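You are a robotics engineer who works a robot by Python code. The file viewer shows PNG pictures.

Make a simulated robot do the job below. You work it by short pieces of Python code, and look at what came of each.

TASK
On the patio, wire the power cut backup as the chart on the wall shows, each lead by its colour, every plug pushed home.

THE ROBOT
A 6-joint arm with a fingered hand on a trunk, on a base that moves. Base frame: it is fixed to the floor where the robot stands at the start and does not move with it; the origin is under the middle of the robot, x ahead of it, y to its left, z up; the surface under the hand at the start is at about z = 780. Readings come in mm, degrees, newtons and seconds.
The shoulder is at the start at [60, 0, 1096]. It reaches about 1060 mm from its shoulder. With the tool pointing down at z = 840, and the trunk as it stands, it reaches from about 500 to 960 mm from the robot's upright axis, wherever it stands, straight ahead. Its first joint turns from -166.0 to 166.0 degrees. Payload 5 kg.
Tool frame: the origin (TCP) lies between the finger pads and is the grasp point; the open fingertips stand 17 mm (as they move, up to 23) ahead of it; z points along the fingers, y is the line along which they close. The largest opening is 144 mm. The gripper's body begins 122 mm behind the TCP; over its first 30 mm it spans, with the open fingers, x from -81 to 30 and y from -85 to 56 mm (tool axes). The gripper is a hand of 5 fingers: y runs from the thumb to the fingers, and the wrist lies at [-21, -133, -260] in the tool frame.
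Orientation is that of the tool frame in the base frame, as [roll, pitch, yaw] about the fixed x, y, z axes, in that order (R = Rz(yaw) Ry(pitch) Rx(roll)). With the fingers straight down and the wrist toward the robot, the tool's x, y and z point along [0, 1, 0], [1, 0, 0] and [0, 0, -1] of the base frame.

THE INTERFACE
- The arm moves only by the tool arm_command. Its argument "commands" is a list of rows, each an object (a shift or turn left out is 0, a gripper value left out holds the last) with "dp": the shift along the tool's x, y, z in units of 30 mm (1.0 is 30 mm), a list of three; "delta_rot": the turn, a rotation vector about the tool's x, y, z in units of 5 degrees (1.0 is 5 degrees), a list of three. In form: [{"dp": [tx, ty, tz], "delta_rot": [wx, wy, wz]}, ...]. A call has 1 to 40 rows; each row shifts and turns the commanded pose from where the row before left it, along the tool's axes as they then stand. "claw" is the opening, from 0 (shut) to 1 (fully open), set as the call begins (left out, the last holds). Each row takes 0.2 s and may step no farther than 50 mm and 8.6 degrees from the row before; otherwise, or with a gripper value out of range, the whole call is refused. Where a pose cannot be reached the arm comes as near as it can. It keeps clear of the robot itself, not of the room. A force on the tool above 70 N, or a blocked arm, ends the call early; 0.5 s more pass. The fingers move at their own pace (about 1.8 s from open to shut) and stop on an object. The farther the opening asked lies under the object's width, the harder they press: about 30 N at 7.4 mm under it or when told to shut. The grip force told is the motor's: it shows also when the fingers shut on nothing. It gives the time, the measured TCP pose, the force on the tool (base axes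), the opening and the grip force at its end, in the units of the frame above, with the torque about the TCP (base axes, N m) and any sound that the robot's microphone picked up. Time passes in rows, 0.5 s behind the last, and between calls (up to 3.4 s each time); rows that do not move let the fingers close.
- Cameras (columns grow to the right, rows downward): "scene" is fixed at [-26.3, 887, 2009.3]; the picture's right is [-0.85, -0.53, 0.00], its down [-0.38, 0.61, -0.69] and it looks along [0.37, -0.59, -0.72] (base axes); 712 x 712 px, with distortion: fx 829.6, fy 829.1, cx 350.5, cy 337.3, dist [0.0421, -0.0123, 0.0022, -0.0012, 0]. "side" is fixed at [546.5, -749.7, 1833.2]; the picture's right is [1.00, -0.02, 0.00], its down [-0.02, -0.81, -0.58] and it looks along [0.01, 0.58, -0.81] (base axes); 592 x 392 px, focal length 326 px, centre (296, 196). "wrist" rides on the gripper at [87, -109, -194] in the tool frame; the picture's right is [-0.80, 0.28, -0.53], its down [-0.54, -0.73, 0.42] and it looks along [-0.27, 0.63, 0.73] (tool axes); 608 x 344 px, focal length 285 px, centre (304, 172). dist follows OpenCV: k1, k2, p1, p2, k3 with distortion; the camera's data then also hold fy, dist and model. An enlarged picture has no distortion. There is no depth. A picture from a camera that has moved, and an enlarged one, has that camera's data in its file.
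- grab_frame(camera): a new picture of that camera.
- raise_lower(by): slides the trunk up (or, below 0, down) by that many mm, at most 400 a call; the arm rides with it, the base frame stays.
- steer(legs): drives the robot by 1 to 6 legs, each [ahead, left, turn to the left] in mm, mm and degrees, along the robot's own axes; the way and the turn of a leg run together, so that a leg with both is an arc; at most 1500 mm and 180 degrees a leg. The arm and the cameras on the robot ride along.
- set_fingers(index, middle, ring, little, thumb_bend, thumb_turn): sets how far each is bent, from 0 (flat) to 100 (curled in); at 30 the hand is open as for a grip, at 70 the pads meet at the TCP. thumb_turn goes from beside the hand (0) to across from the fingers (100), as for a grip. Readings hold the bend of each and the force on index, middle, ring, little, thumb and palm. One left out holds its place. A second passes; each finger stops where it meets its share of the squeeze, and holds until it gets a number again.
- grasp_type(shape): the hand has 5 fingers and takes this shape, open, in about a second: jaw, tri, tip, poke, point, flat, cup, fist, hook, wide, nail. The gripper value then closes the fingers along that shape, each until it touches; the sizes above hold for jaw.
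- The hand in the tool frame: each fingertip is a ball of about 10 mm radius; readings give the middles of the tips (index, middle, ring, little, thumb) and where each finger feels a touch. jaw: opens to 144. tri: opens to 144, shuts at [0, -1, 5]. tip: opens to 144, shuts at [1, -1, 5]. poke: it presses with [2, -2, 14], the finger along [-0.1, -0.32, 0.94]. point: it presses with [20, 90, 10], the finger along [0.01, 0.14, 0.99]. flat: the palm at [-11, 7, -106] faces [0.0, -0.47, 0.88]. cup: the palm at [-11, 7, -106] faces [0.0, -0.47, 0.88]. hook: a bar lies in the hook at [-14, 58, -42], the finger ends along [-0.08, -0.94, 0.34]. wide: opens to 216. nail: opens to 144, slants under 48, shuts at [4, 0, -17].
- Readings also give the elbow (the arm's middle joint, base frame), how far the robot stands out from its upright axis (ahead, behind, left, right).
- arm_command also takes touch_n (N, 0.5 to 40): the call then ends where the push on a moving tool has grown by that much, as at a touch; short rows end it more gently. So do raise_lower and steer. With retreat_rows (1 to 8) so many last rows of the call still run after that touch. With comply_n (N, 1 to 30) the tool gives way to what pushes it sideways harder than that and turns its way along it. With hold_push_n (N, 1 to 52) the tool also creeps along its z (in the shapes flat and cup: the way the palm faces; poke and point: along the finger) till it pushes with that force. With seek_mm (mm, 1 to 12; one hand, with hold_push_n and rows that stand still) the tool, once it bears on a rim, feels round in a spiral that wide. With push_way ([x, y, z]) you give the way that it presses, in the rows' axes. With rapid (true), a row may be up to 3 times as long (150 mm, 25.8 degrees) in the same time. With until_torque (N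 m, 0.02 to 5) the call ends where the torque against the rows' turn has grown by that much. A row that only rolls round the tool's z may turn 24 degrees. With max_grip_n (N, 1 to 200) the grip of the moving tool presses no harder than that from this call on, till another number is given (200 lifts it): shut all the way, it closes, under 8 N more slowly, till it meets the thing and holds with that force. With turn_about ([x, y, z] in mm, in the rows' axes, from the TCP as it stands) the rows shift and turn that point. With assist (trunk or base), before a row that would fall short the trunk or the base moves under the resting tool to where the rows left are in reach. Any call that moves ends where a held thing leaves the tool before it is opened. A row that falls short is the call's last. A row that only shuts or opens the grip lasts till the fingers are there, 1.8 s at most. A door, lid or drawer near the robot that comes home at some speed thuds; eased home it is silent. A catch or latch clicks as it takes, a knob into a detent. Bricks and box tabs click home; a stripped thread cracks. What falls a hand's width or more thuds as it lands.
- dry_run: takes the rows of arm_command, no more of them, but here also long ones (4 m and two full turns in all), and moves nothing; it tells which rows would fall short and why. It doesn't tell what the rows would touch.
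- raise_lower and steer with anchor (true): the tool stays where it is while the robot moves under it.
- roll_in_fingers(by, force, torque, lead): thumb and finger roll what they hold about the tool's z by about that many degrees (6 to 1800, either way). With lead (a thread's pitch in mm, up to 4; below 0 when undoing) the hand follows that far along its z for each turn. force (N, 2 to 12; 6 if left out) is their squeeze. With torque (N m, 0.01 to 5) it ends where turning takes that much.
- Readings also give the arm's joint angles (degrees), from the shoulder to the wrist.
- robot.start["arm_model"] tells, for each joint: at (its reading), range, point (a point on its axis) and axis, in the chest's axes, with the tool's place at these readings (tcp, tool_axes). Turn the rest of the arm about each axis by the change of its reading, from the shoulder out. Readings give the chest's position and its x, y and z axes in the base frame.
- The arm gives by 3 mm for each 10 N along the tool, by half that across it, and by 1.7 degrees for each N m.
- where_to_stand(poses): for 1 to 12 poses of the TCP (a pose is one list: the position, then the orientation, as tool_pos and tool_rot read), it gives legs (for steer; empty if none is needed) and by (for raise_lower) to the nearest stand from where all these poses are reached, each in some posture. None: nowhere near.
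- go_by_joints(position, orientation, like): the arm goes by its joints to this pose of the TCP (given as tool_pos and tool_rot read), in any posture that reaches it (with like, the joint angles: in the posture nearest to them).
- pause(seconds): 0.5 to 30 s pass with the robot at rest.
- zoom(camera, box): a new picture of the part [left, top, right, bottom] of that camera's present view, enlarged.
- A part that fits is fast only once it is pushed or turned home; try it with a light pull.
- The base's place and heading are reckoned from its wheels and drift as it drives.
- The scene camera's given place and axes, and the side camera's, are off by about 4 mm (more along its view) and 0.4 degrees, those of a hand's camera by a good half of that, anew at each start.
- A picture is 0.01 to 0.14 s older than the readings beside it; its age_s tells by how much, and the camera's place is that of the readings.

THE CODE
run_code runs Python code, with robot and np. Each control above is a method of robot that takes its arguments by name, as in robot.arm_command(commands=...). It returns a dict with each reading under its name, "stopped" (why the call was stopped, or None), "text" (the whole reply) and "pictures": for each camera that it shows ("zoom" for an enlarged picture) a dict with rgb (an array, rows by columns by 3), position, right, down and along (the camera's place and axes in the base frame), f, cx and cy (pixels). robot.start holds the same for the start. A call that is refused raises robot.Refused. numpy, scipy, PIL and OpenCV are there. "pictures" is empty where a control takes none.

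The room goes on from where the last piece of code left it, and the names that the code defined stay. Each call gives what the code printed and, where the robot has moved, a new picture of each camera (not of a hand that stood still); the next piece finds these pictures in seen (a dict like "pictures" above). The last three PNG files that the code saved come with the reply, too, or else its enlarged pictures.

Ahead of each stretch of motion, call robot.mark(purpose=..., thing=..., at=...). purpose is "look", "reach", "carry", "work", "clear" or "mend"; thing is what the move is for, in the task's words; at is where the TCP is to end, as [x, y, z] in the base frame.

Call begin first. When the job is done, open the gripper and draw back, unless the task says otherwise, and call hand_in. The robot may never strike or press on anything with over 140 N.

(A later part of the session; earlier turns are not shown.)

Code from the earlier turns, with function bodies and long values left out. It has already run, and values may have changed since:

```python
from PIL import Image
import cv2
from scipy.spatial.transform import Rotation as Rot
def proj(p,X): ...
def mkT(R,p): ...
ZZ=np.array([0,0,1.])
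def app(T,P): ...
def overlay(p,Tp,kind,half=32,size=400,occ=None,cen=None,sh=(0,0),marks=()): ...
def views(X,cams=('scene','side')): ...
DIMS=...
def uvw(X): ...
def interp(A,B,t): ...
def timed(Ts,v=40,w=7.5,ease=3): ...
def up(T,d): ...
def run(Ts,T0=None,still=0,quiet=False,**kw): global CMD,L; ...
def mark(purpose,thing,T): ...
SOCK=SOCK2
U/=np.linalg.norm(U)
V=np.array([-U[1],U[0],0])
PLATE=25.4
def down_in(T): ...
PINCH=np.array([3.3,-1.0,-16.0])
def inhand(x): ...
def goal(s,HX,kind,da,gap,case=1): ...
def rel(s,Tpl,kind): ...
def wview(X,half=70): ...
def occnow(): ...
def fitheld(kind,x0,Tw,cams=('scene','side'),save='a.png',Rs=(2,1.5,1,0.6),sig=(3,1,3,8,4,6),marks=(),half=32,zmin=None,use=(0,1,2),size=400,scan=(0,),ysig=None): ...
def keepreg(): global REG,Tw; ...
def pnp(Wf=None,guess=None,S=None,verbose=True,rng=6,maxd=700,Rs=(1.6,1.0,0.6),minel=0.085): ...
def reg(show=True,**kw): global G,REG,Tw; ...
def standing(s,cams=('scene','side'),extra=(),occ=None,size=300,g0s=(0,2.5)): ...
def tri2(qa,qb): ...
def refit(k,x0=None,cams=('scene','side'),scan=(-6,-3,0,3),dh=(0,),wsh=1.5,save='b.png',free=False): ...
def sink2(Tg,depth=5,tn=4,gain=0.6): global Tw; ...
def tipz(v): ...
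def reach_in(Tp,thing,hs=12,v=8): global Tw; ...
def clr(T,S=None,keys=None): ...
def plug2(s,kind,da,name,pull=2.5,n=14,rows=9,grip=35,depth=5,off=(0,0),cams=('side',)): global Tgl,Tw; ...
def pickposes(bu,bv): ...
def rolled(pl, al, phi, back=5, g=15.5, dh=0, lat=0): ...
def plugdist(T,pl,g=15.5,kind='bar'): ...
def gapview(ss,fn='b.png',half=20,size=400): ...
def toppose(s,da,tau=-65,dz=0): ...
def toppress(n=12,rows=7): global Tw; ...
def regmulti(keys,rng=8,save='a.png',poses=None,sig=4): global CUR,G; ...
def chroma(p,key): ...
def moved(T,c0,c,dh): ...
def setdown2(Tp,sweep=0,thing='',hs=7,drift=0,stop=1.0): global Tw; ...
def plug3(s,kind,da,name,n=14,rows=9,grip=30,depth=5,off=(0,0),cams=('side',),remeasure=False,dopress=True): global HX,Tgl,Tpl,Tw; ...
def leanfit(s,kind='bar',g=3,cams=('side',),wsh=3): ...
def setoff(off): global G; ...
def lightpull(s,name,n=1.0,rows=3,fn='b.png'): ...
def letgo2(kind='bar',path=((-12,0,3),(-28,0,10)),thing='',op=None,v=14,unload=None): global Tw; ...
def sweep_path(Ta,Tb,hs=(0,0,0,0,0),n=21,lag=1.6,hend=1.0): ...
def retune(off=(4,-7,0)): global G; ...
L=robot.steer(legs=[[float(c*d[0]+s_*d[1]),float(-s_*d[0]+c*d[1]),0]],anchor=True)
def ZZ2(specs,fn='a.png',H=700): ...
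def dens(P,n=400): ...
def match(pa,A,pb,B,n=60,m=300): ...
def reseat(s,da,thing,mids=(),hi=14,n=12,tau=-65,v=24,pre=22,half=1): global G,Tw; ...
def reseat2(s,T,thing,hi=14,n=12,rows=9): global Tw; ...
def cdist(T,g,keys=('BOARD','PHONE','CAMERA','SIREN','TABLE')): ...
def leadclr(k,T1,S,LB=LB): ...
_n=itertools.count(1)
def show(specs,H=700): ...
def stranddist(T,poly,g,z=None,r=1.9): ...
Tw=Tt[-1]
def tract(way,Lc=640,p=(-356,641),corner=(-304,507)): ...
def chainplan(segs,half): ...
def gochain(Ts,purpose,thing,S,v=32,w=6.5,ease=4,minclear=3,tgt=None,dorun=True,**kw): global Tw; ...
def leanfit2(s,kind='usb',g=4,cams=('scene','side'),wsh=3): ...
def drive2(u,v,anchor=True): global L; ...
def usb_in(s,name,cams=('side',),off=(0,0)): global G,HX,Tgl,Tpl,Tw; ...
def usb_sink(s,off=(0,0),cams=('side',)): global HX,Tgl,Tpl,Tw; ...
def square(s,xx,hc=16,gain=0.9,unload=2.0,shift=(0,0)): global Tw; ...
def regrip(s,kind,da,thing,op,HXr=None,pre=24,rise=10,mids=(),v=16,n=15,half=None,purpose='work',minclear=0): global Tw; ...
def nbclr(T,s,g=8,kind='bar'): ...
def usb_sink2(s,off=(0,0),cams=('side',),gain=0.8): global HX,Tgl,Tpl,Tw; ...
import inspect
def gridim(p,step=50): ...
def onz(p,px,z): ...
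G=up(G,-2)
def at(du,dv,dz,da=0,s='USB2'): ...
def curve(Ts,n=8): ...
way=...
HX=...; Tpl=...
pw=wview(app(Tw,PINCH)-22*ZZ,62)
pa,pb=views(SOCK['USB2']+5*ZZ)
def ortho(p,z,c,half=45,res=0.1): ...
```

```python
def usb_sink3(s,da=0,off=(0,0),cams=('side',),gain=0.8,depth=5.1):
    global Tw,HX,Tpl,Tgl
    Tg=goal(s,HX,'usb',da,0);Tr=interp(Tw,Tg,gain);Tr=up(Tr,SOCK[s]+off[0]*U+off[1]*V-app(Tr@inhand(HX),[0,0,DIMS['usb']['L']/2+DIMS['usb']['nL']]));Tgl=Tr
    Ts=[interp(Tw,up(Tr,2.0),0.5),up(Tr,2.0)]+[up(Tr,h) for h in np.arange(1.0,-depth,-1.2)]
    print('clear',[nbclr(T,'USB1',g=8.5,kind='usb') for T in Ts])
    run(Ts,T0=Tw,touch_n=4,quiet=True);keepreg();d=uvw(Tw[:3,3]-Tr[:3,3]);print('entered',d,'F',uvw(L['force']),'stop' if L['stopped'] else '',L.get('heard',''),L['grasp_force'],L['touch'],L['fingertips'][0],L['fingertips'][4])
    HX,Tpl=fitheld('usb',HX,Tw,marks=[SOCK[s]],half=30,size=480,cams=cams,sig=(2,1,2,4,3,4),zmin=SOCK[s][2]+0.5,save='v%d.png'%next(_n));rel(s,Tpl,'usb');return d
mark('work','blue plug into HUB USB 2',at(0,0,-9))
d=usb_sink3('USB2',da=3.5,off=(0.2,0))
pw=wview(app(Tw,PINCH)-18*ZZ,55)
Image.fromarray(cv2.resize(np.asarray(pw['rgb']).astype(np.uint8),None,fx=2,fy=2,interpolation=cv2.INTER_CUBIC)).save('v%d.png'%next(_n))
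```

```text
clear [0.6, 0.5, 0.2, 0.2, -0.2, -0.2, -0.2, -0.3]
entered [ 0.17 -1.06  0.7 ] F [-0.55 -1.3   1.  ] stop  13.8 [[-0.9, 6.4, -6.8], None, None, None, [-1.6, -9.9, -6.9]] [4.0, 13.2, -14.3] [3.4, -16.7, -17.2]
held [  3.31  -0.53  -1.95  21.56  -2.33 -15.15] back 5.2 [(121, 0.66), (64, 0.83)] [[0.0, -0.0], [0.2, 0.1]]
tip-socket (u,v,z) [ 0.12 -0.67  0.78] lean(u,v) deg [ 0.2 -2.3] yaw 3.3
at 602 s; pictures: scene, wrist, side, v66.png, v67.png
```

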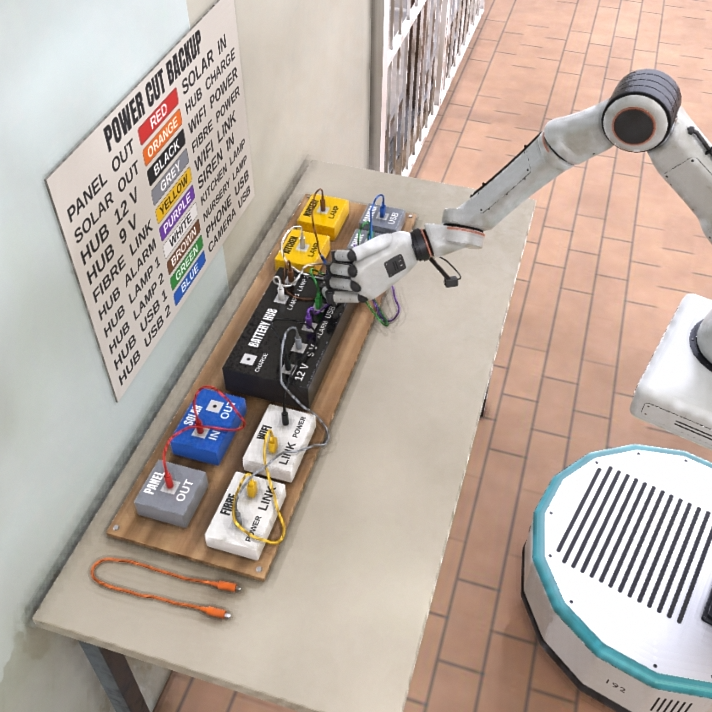

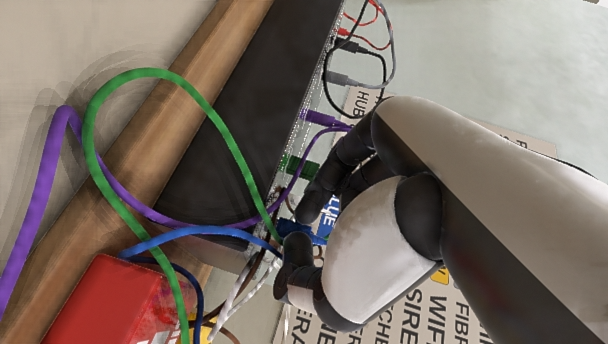

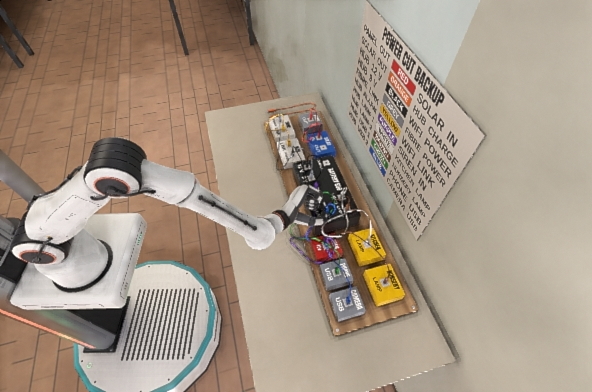

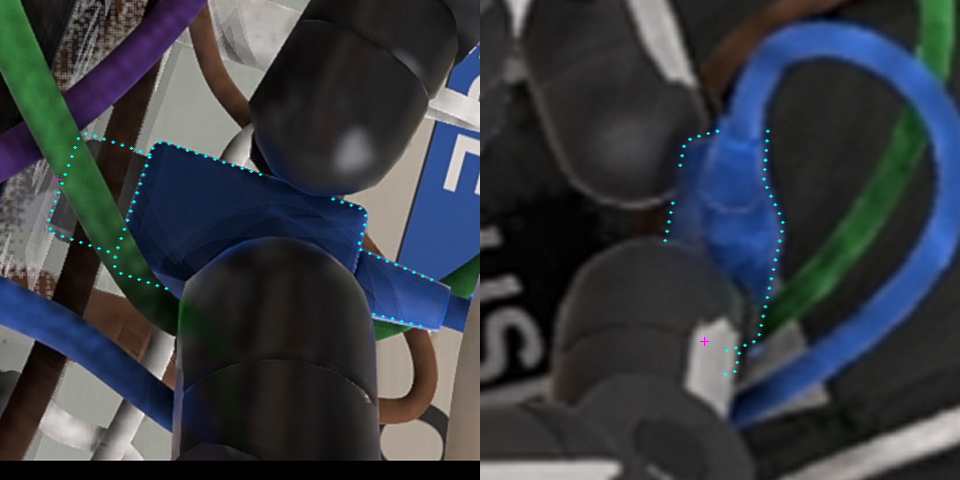

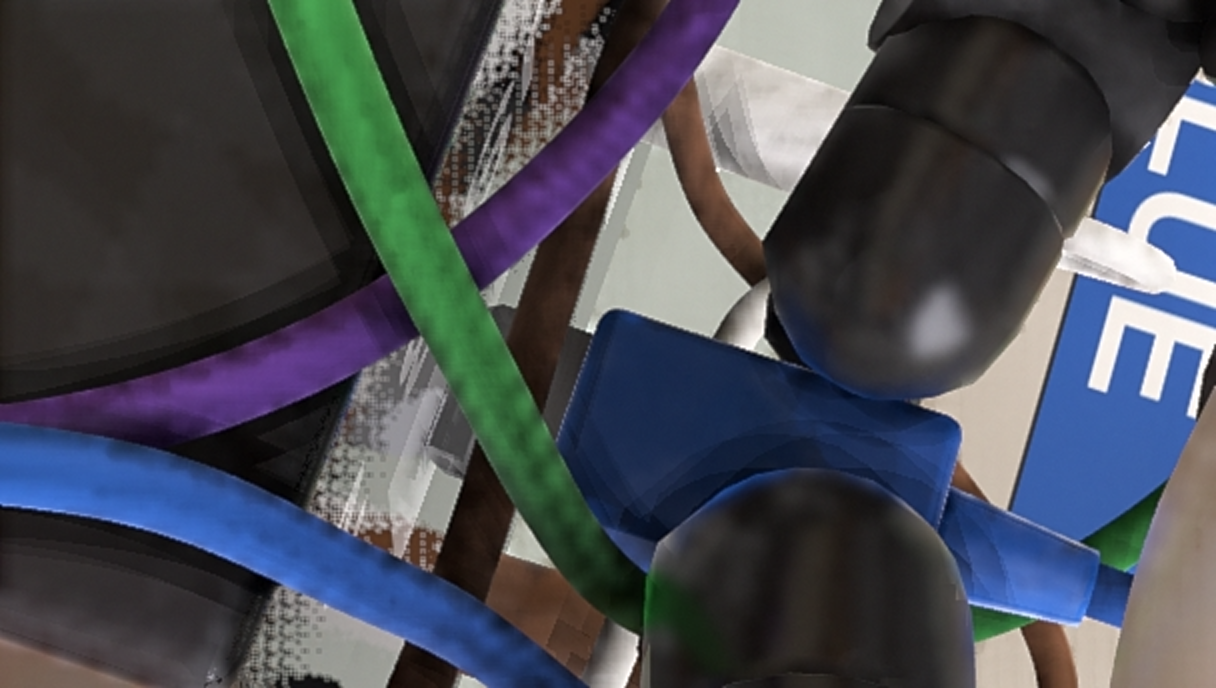

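```python
reg()
pw=wview(SOCK['USB2']+2*ZZ,30)
d=pw['position']-SOCK['USB2'];print(uvw(d),np.degrees(np.arctan2(d[2],np.hypot(d[0],d[1]))))
im=np.asarray(pw['rgb']).astype(np.uint8);im=cv2.resize(im,None,fx=2.2,fy=2.2,interpolation=cv2.INTER_CUBIC);im=np.ascontiguousarray((255*(im/255.)**0.7).astype(np.uint8))
for a,b in((-6.3,-2.4),(6.3,-2.4),(6.3,2.4),(-6.3,2.4),(-12,-12),(12,-12),(12,12),(-12,12)):
    q=proj(pw,SOCK['USB2']+a*U+b*V)*2.2+0.6;cv2.circle(im,(int(q[0]),int(q[1])),3,(255,0,255) if abs(a)<10 else (0,255,255),-1)
Image.fromarray(im).save('v%d.png'%next(_n))
show([('scene',(305,280,345,320)),('side',(305,195,340,230))],H=700)
print(PLATE if np.size(PLATE)<10 else '')
```

```text
pnp [ 1.66  0.43 -1.36  0.05 -0.06  0.02] sd [0.8  0.46 0.12] USB1:0.8 USB2:0.4 
[  61.09 -225.77   22.87] 5.584243350230232
25.4
at 602 s; pictures: v68.png, v69.png
```

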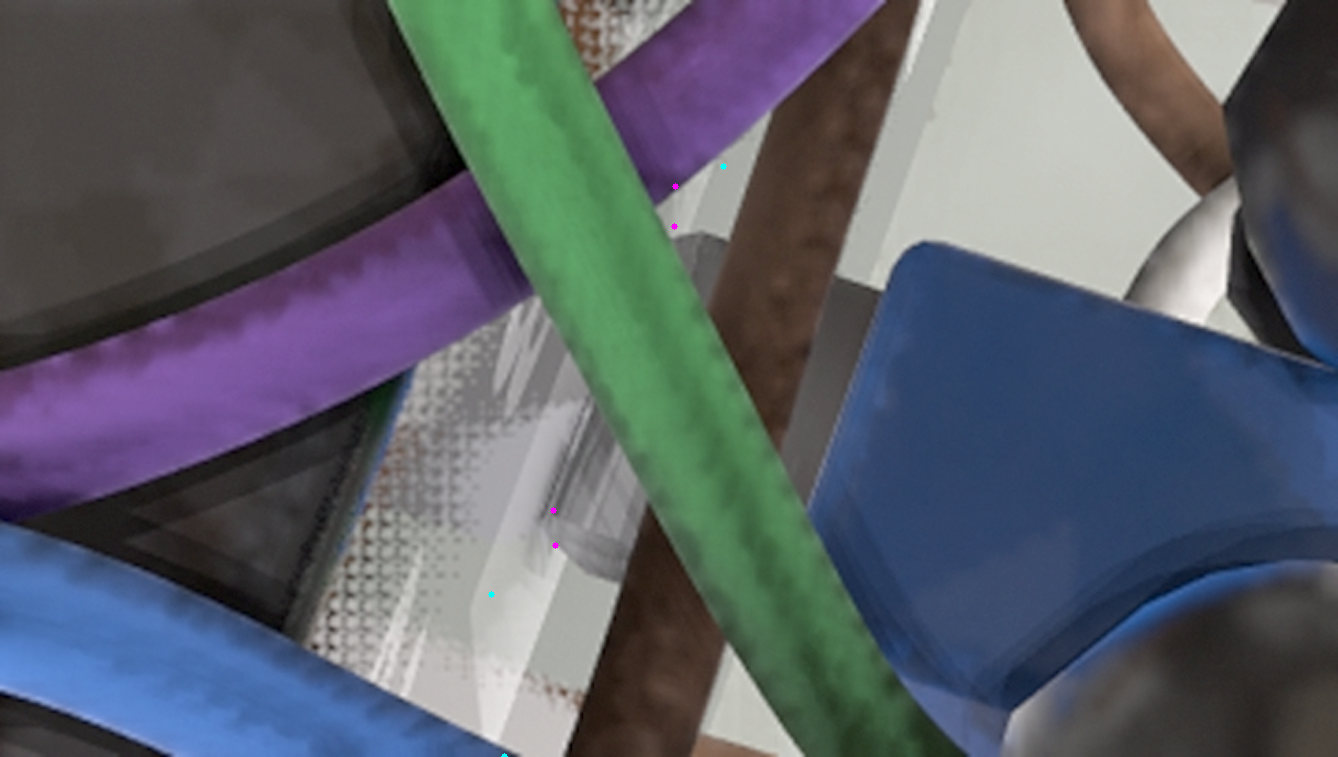

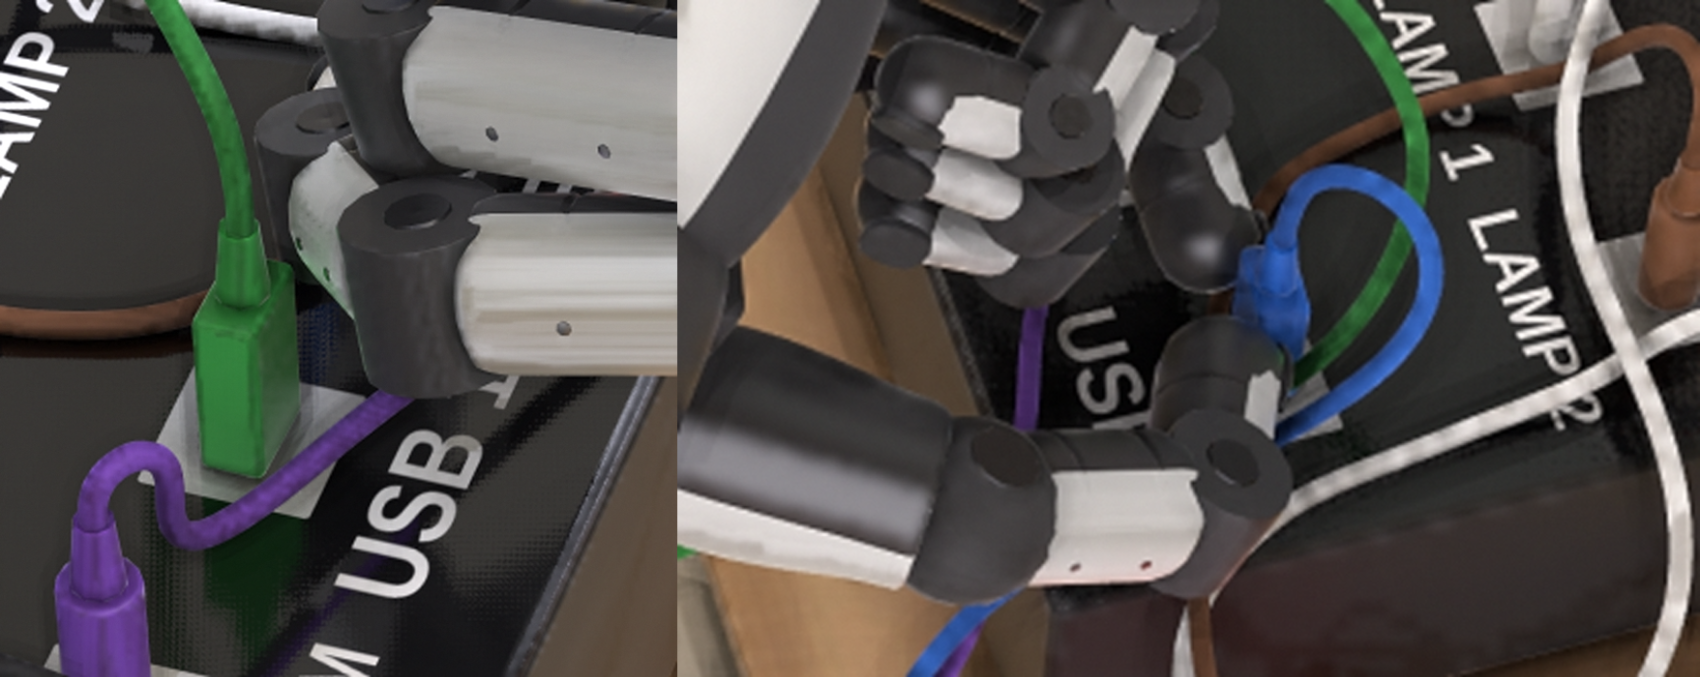

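```python
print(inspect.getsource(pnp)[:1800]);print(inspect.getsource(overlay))
pb=views(SOCK['USB2']+15*ZZ,('side',))[0]
im=ortho(pb,855.7,SOCK['USB2'],half=36,res=0.08)
f=lambda u,v:(int((u+36)/0.08),int((36-v)/0.08))
cv2.rectangle(im,f(-12.7,12.7),f(12.7,-12.7),(255,0,255),1)
o=uvw(pb['position'])-uvw(SOCK['USB2']);print('side cam',o)
def pr(u,v,h): t=o[2]/(o[2]-h);return f(o[0]+(u-o[0])*t,o[1]+(v-o[1])*t)
im2=im.copy()
for h in(9,36.6):
    P_=[pr(a,b,h) for a,b in((-7.9,-3.8),(7.9,-3.8),(7.9,3.8),(-7.9,3.8))];cv2.polylines(im2,[np.array(P_)],True,(255,255,0),1)
for a,b in((-7.9,-3.8),(7.9,-3.8),(7.9,3.8),(-7.9,3.8)): cv2.line(im2,pr(a,b,9),pr(a,b,36.6),(255,255,0),1)
cv2.circle(im2,pr(0,0,36.6+15),int(2.8/0.08),(255,0,0),1)
Image.fromarray(np.hstack([im,im2])).save('v%d.png'%next(_n))
```

```text
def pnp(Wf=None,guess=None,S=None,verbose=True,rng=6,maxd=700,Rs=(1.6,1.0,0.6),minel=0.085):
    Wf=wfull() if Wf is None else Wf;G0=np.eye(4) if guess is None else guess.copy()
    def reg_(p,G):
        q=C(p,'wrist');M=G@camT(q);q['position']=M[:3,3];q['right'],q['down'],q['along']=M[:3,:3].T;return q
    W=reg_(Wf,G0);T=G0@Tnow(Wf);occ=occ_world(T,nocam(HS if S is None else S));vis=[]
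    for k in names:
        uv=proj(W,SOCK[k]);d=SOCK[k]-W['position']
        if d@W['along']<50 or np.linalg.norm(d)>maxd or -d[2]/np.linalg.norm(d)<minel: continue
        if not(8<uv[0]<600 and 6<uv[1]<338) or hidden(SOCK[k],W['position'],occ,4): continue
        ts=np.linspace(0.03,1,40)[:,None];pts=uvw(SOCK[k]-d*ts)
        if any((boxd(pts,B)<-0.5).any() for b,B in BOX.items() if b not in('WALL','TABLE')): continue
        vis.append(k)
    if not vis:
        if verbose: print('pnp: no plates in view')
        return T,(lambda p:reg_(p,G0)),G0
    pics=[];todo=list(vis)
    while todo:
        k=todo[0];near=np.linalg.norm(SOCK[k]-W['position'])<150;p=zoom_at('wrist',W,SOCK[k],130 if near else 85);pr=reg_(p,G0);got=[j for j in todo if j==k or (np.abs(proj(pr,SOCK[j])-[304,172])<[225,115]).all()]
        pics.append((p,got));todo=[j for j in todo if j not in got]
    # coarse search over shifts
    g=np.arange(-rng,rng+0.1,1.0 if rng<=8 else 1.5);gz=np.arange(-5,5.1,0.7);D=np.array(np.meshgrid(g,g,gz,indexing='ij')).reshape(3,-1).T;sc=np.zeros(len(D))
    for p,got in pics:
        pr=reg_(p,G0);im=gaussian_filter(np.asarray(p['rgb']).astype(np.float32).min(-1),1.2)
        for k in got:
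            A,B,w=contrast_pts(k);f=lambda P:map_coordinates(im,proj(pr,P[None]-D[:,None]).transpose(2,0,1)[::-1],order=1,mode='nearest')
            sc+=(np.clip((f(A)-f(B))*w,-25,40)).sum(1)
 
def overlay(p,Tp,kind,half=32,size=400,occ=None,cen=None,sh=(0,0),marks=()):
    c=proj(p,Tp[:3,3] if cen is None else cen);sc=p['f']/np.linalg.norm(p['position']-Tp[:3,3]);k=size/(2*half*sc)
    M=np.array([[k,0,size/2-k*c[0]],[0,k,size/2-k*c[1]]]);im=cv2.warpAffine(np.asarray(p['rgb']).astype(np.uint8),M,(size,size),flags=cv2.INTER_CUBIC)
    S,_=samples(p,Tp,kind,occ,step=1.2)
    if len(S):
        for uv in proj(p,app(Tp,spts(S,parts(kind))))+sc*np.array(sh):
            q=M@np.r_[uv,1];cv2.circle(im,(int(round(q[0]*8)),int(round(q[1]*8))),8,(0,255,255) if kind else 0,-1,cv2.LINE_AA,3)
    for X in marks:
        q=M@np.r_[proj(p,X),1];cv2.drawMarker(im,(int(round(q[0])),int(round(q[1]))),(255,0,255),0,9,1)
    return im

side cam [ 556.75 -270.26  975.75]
at 602 s; pictures: v70.png
```

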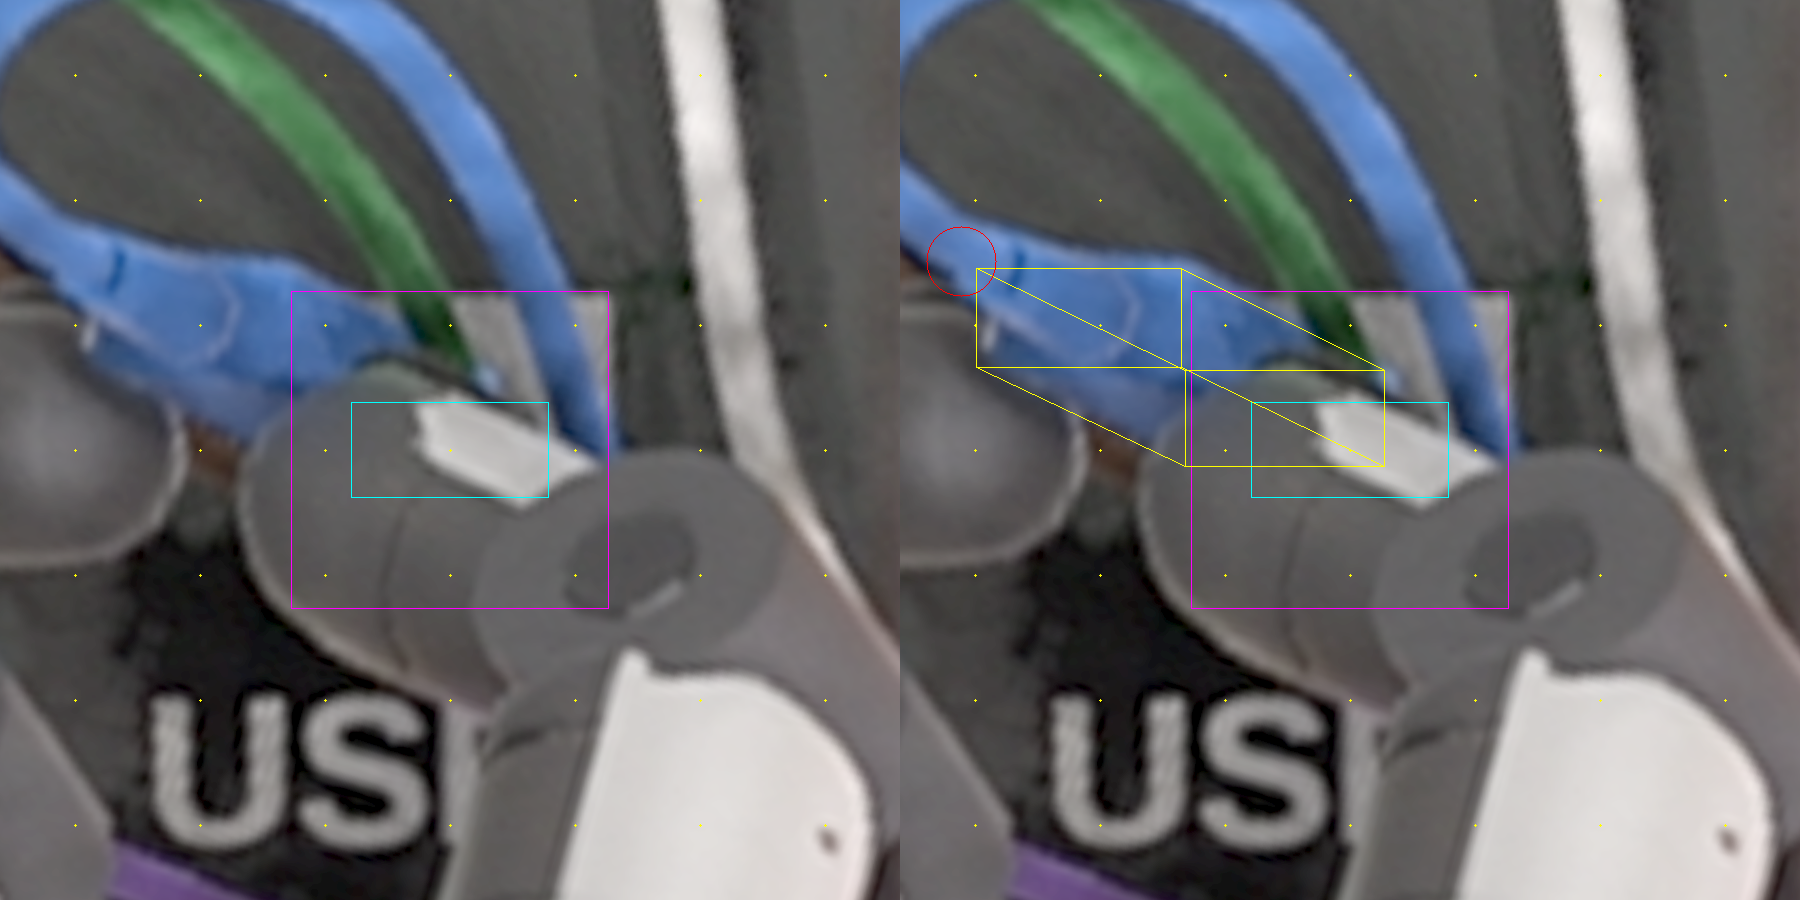

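```python
HX,Tpl=fitheld('usb',HX,Tw,marks=[SOCK['USB2']],half=30,size=480,cams=(),sig=(2,0.6,1,3,3,4),zmin=SOCK['USB2'][2]+0.5,save=None)
tip=app(Tw@inhand(HX),[0,0,DIMS['usb']['L']/2+DIMS['usb']['nL']]);print(uvw(tip-SOCK['USB2']))
G=up(G,SOCK['USB2']+0.6*U+0.4*V-tip);keepreg()
z0=Tw[2,3];T0_=Tw.copy()
Ts=[up(T0_,a*U+b*V) for a,b in((0,0),(-0.2,-0.35),(-0.4,-0.7),(-0.5,-1.0),(-0.5,-1.2),(-0.5,-1.2))]
run(Ts,T0=Tw,hold_push_n=3,push_way=down_in(Tw),quiet=True);keepreg()
print('moved',uvw(Tw[:3,3]-T0_[:3,3]),'F',uvw(L['force']),L['grasp_force'],L['touch'],L.get('heard',''),L['stopped'])
pw=wview(SOCK['USB2']+10*ZZ,45)
Image.fromarray(cv2.resize(np.asarray(pw['rgb']).astype(np.uint8),None,fx=2,fy=2,interpolation=cv2.INTER_CUBIC)).save('v%d.png'%next(_n))
```

```text
held [  3.5   -0.81  -2.5   22.36  -1.86 -14.79] back 5.3 [(103, 0.69)] [[0.0, 0.0]]
[ 0.14  0.79 -0.53]
moved [-1.5  -0.79 -1.25] F [ 0.75 -0.3   2.8 ] 17.7 [[-1.5, 5.7, -5.9], None, None, None, [-2.0, -10.3, -5.7]]  None
at 603 s; pictures: scene, wrist, side, v71.png
```

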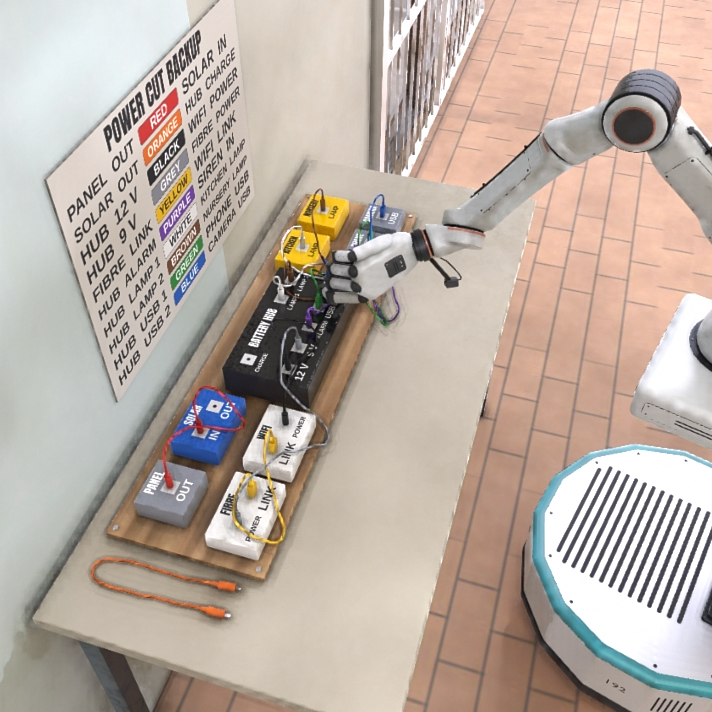

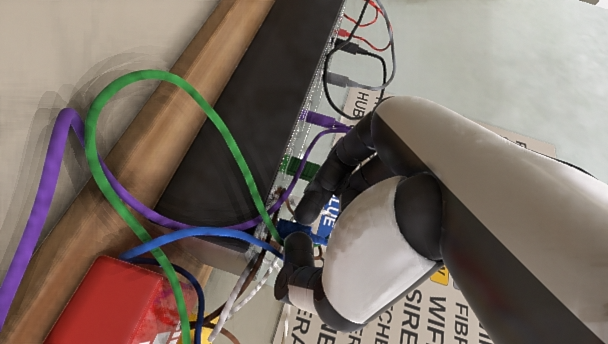

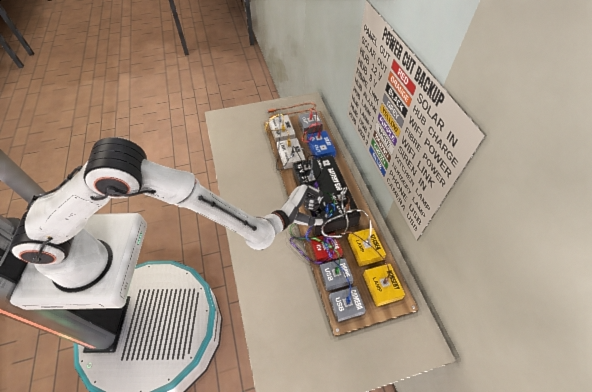

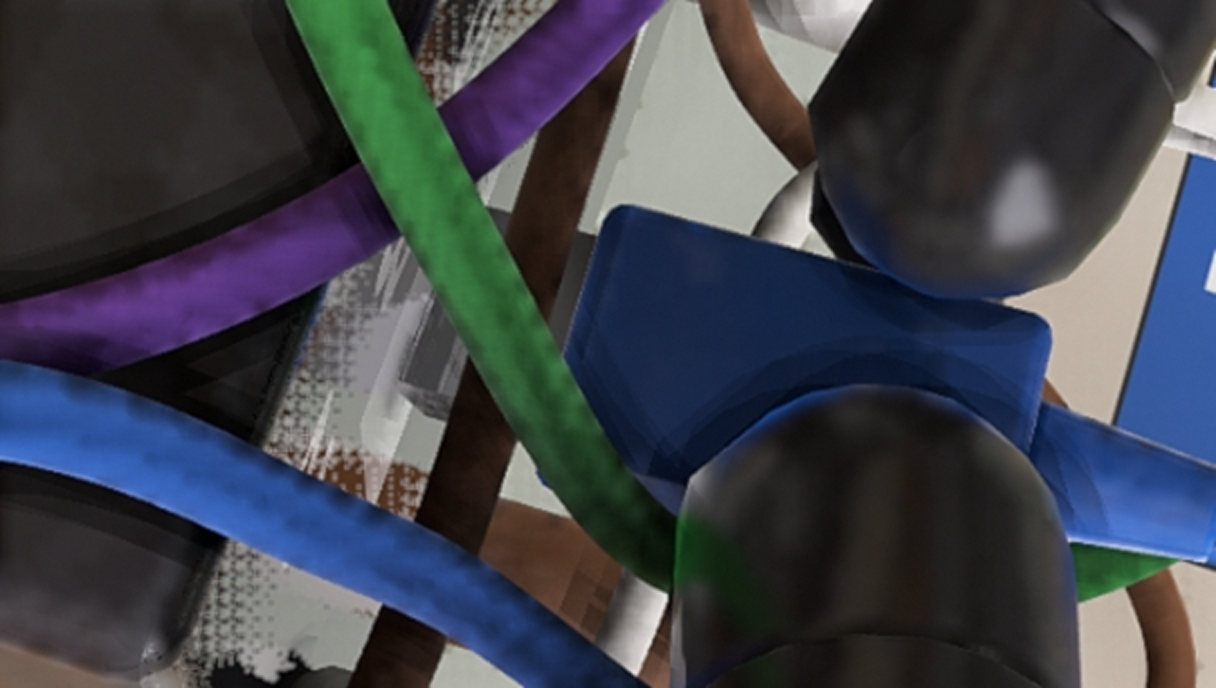

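```python
xx,_=leanfit2('USB2',g=8,cams=('side',))
HX,Tpl=fitheld('usb',HX,Tw,marks=[SOCK['USB2']],half=30,size=480,cams=('side',),sig=(2,1,2,4,3,4),zmin=SOCK['USB2'][2]+0.5,save='v%d.png'%next(_n));rel('USB2',Tpl,'usb')
def sideov(s,h0):
    pb=views(SOCK[s]+15*ZZ,('side',))[0];im=ortho(pb,855.7,SOCK[s],half=36,res=0.08)
    f=lambda u,v:(int((u+36)/0.08),int((36-v)/0.08));o=uvw(pb['position'])-uvw(SOCK[s])
    def pr(u,v,h): t=o[2]/(o[2]-h);return f(o[0]+(u-o[0])*t,o[1]+(v-o[1])*t)
    cs=((-7.9,-3.8),(7.9,-3.8),(7.9,3.8),(-7.9,3.8))
    for h in(h0,h0+27.6): cv2.polylines(im,[np.array([pr(a,b,h) for a,b in cs])],True,(255,255,0),1)
    for a,b in cs: cv2.line(im,pr(a,b,h0),pr(a,b,h0+27.6),(255,255,0),1)
    cv2.circle(im,pr(0,0,h0+27.6+15),int(2.8/0.08),(255,0,0),1);Image.fromarray(im[100:700]).save('v%d.png'%next(_n))
sideov('USB2',8)
```

```text
gap, top leans toward (u,v), yaw [ 7.82 -2.97  1.54  3.05] [(101, 0.65), (59, 0.8)] [[0.0, 0.6], [0.0, 0.0]]
held [  3.02  -1.07  -2.23  23.82  -4.45 -15.75] back 5.3 [(105, 0.69), (61, 0.8)] [[-0.0, -0.0], [0.0, -0.0]]
tip-socket (u,v,z) [ 0.6   0.41 -0.92] lean(u,v) deg [ 2.8 -0.3] yaw 3.9
at 603 s; pictures: v72.png, v73.png, v74.png
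```

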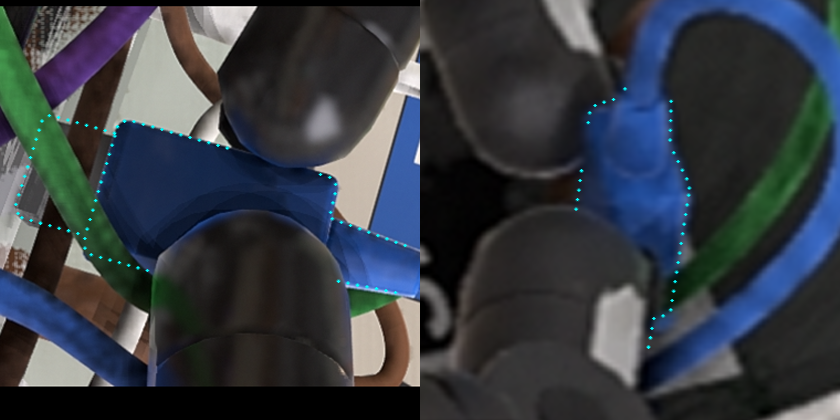

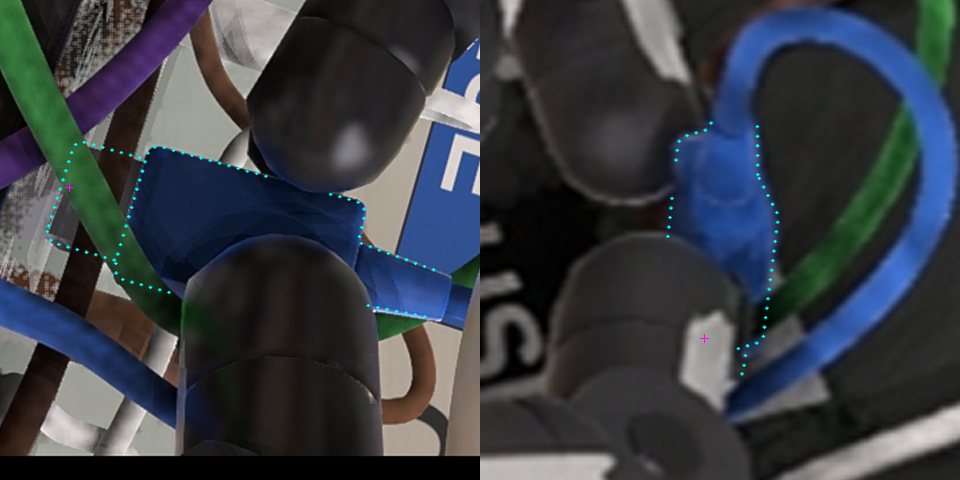

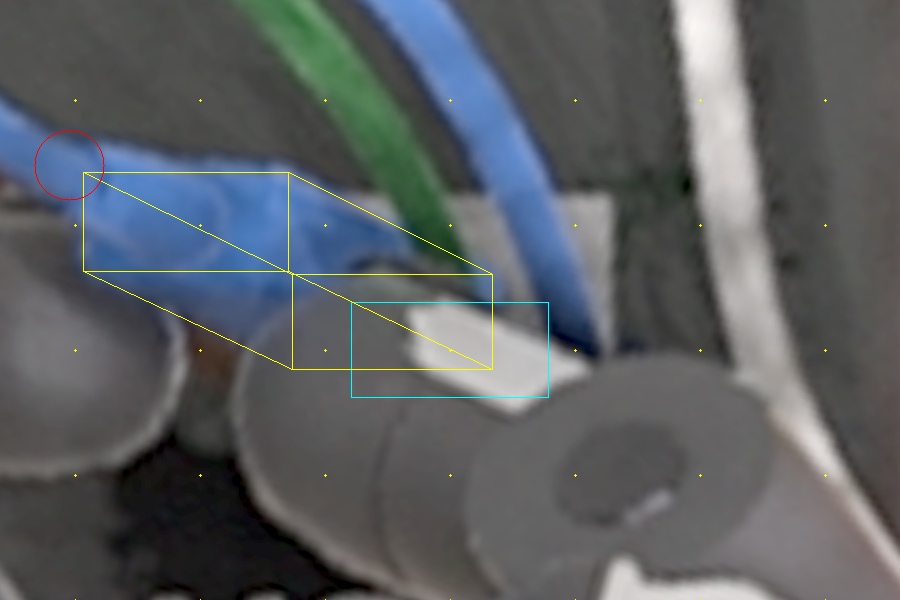

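```python
def upright(s,xx,n=5,hc=0,gain=0.9,gy=0.5,shift=(0,0),rows=7,**kw):
    global Tw
    R=Rot.from_rotvec(-np.radians(gain*(-xx[4]*U+xx[3]*V)+gy*xx[5]*ZZ)).as_matrix();c=SOCK[s]+hc*ZZ;T0_=Tw.copy();T1=up(mkT(R,c-R@c)@Tw,shift[0]*U+shift[1]*V)
    run([interp(Tw,T1,t) for t in(0.35,0.7)]+[T1]*(rows-2),T0=Tw,hold_push_n=n,push_way=down_in(Tw),quiet=True,**kw);keepreg()
    print('moved',uvw(Tw[:3,3]-T0_[:3,3]),'F',uvw(L['force']),L['grasp_force'],L['touch'],L.get('heard',''),L['stopped'])
upright('USB2',[0,0,7.8,-2.9,1.0,3.0],n=5,shift=(0.2,0))
xx,_=leanfit2('USB2',g=5,cams=('side',))
pw=wview(SOCK['USB2']+10*ZZ,45)
Image.fromarray(cv2.resize(np.asarray(pw['rgb']).astype(np.uint8),None,fx=2,fy=2,interpolation=cv2.INTER_CUBIC)).save('v%d.png'%next(_n))
```

```text
moved [-0.38  0.33  0.7 ] F [-0.28  0.9   6.3 ] 17.8 [[-2.2, 6.0, -6.1], None, None, None, [0.1, -9.8, -5.9]]  None
gap, top leans toward (u,v), yaw [ 7.24 -1.76  0.46  2.39] [(100, 0.67), (57, 0.81)] [[1.6, 0.4], [0.0, -0.0]]
at 605 s; pictures: scene, wrist, side, v75.png, v76.png
```

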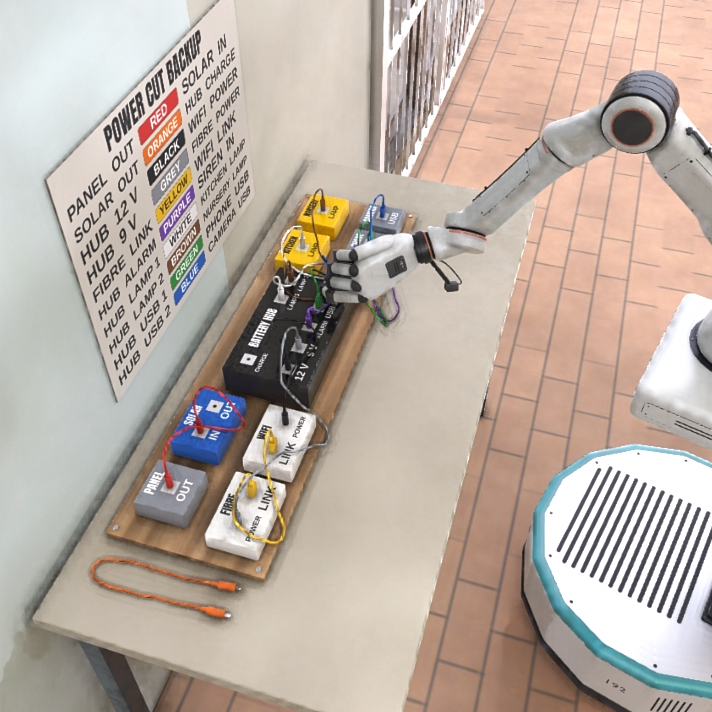

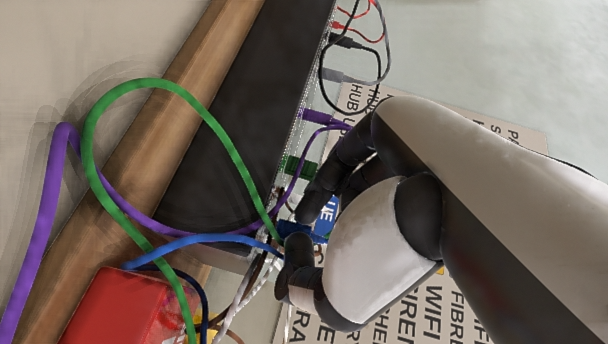

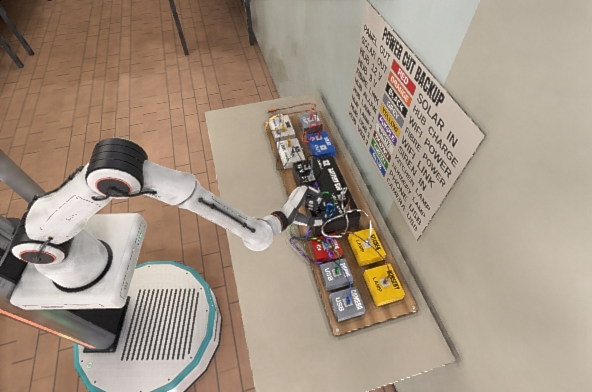

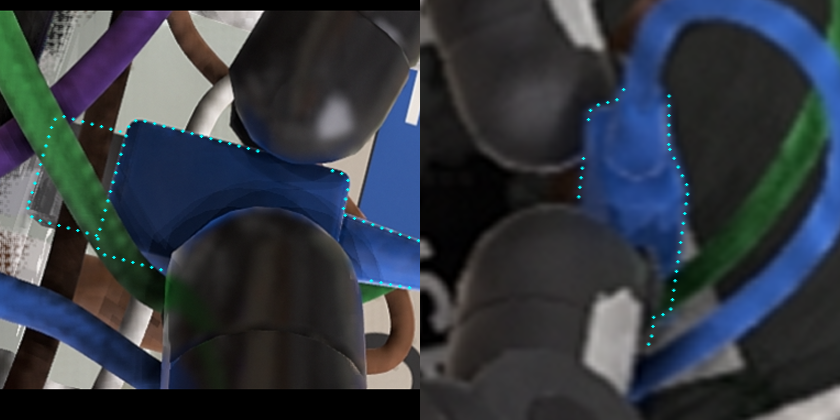

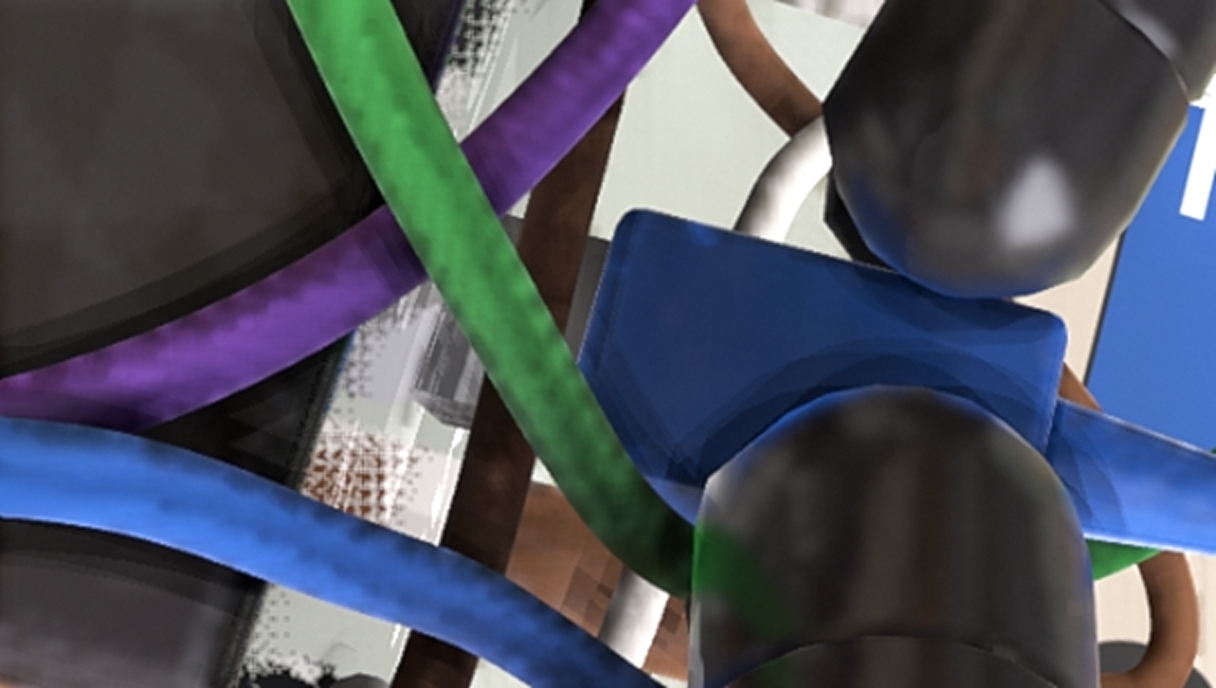

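```python
pbs=[views(SOCK['USB2']+15*ZZ,('side',))[0] for _ in range(4)]
pb=dict(pbs[0]);pb['rgb']=np.mean([np.asarray(p['rgb']).astype(float) for p in pbs],0)
def ortho2(p,z,c,half=16,res=0.04,lo=20,hi=200,ch=None):
    g=np.arange(-half,half,res);uu,vv=np.meshgrid(g,-g);Pw=c[None,None]+uu[...,None]*U+vv[...,None]*V;Pw[...,2]=z
    px=proj(p,Pw.reshape(-1,3)).reshape(len(g),len(g),2).astype(np.float32)
    im=cv2.remap(np.asarray(p['rgb']).astype(np.float32),px[...,0],px[...,1],cv2.INTER_CUBIC)
    im=np.ascontiguousarray(np.clip((im-lo)/(hi-lo)*255,0,255).astype(np.uint8));f=lambda u,v:(int((u+half)/res),int((half-v)/res))
    for a in(-7.9,7.9):
        for b in(-3.8,3.8): cv2.drawMarker(im,f(a,b),(255,255,0),0,14,1)
    cv2.drawMarker(im,f(0,0),(255,0,0),0,14,1)
    return im
a=ortho2(pb,855.7+36.6,SOCK['USB2'],lo=10,hi=190)
pws=[wview(SOCK['USB2']+6*ZZ,48) for _ in range(3)];pw=dict(pws[0]);pw['rgb']=np.mean([np.asarray(p['rgb']).astype(float) for p in pws],0)
print(uvw(pw['position']-SOCK['USB2']))
def front(p,c,v=0,half=16,res=0.04,z0=-6,gam=0.6):
    g=np.arange(-half,half,res);uu,zz=np.meshgrid(g,(g+half+z0)[::-1]);Pw=c[None,None]+uu[...,None]*U+v*V+zz[...,None]*ZZ
    px=proj(p,Pw.reshape(-1,3)).reshape(len(g),len(g),2).astype(np.float32)
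    im=cv2.remap(np.asarray(p['rgb']).astype(np.float32),px[...,0],px[...,1],cv2.INTER_CUBIC);im=np.ascontiguousarray((255*(np.clip(im,0,255)/255.)**gam).astype(np.uint8))
    for u_ in range(-15,16,5):
        for z_ in(0,9): cv2.drawMarker(im,(int((u_+half)/res),int((2*half+z0-z_)/res)),(255,0,255),0,8,1)
    return im
b=front(pw,SOCK['USB2'])
Image.fromarray(np.hstack([a,b])).save('v%d.png'%next(_n))
```

```text
[  54.6  -227.78   16.84]
at 605 s; pictures: v77.png
```

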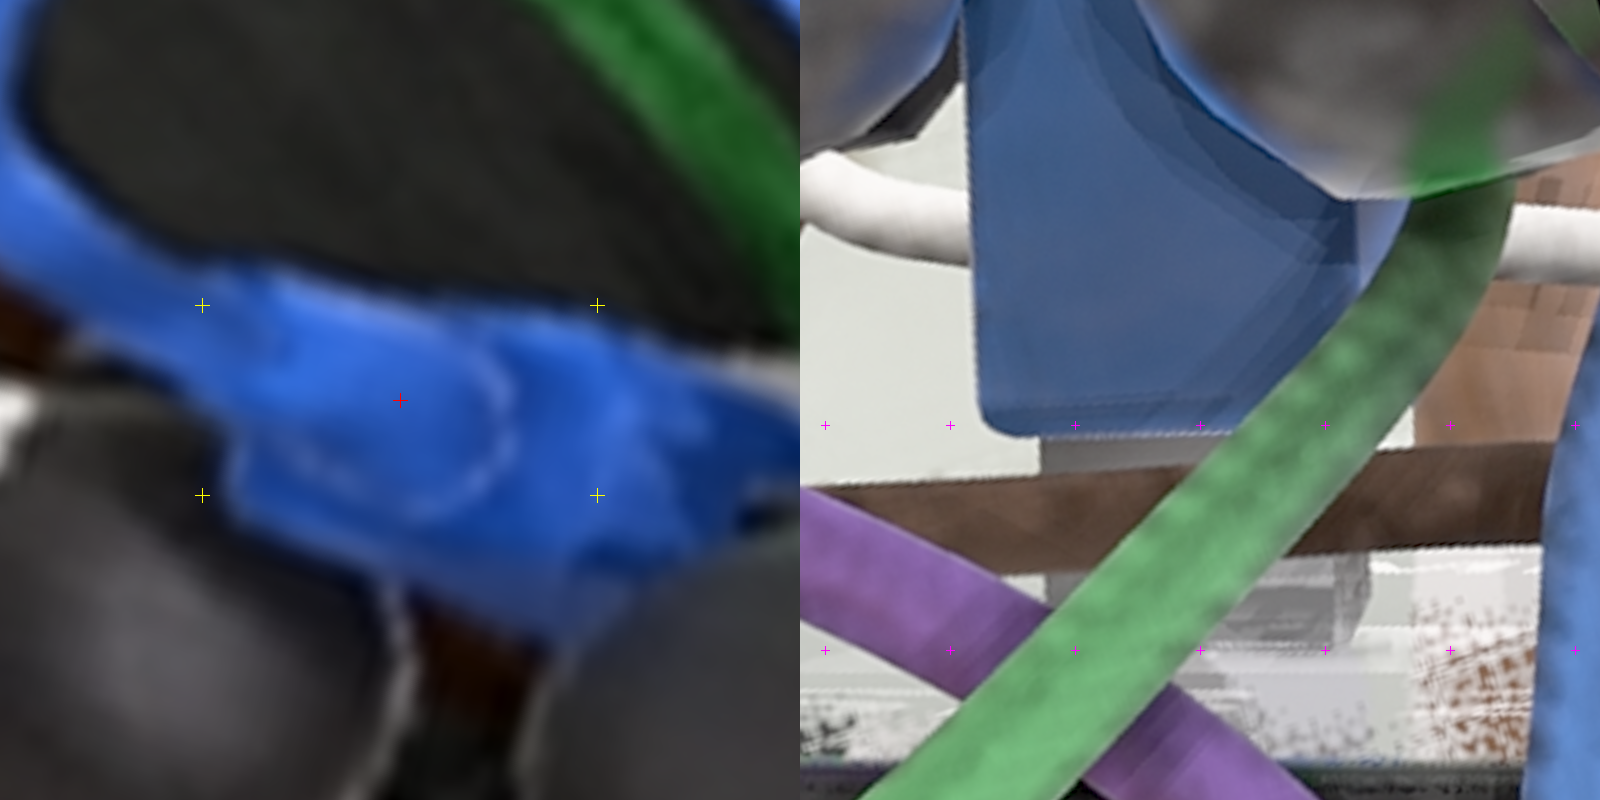

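```python
pw1=wview(SOCK['USB1']+10*ZZ,48)
b1=front(pw1,SOCK['USB1'],z0=-4);o=uvw(pw1['position']-SOCK['USB1'])
def fp(u,v,z,o,half=16,res=0.04,z0=-4):
    t=o[1]/(o[1]-v);return (int((o[0]+(u-o[0])*t+half)/res),int((2*half+z0-(o[2]+(z-o[2])*t))/res))
for a_,b_ in((-7.9,-3.8),(7.9,-3.8),(7.9,3.8)): cv2.line(b1,fp(a_,b_,0,o),fp(a_,b_,27.6,o),(255,255,0),1)
for a_,b_ in((-12.7,-12.7),(12.7,-12.7),(12.7,12.7),(-12.7,12.7)): cv2.circle(b1,fp(a_,b_,0,o),3,(0,255,255),-1)
b2=front(pw,SOCK['USB2'],z0=-4);o=uvw(pw['position']-SOCK['USB2'])
for a_,b_ in((-7.9,-3.8),(7.9,-3.8),(7.9,3.8)): cv2.line(b2,fp(a_,b_,9,o),fp(a_,b_,36.6,o),(255,255,0),1)
for a_,b_ in((-6,-2.1),(6,-2.1),(6,2.1)): cv2.line(b2,fp(a_,b_,0,o),fp(a_,b_,9,o),(255,0,0),1)
for a_,b_ in((-12.7,-12.7),(12.7,-12.7),(12.7,12.7),(-12.7,12.7)): cv2.circle(b2,fp(a_,b_,0,o),3,(0,255,255),-1)
Image.fromarray(np.hstack([b1,b2])).save('v%d.png'%next(_n))
```

```text
at 605 s; pictures: v78.png
```

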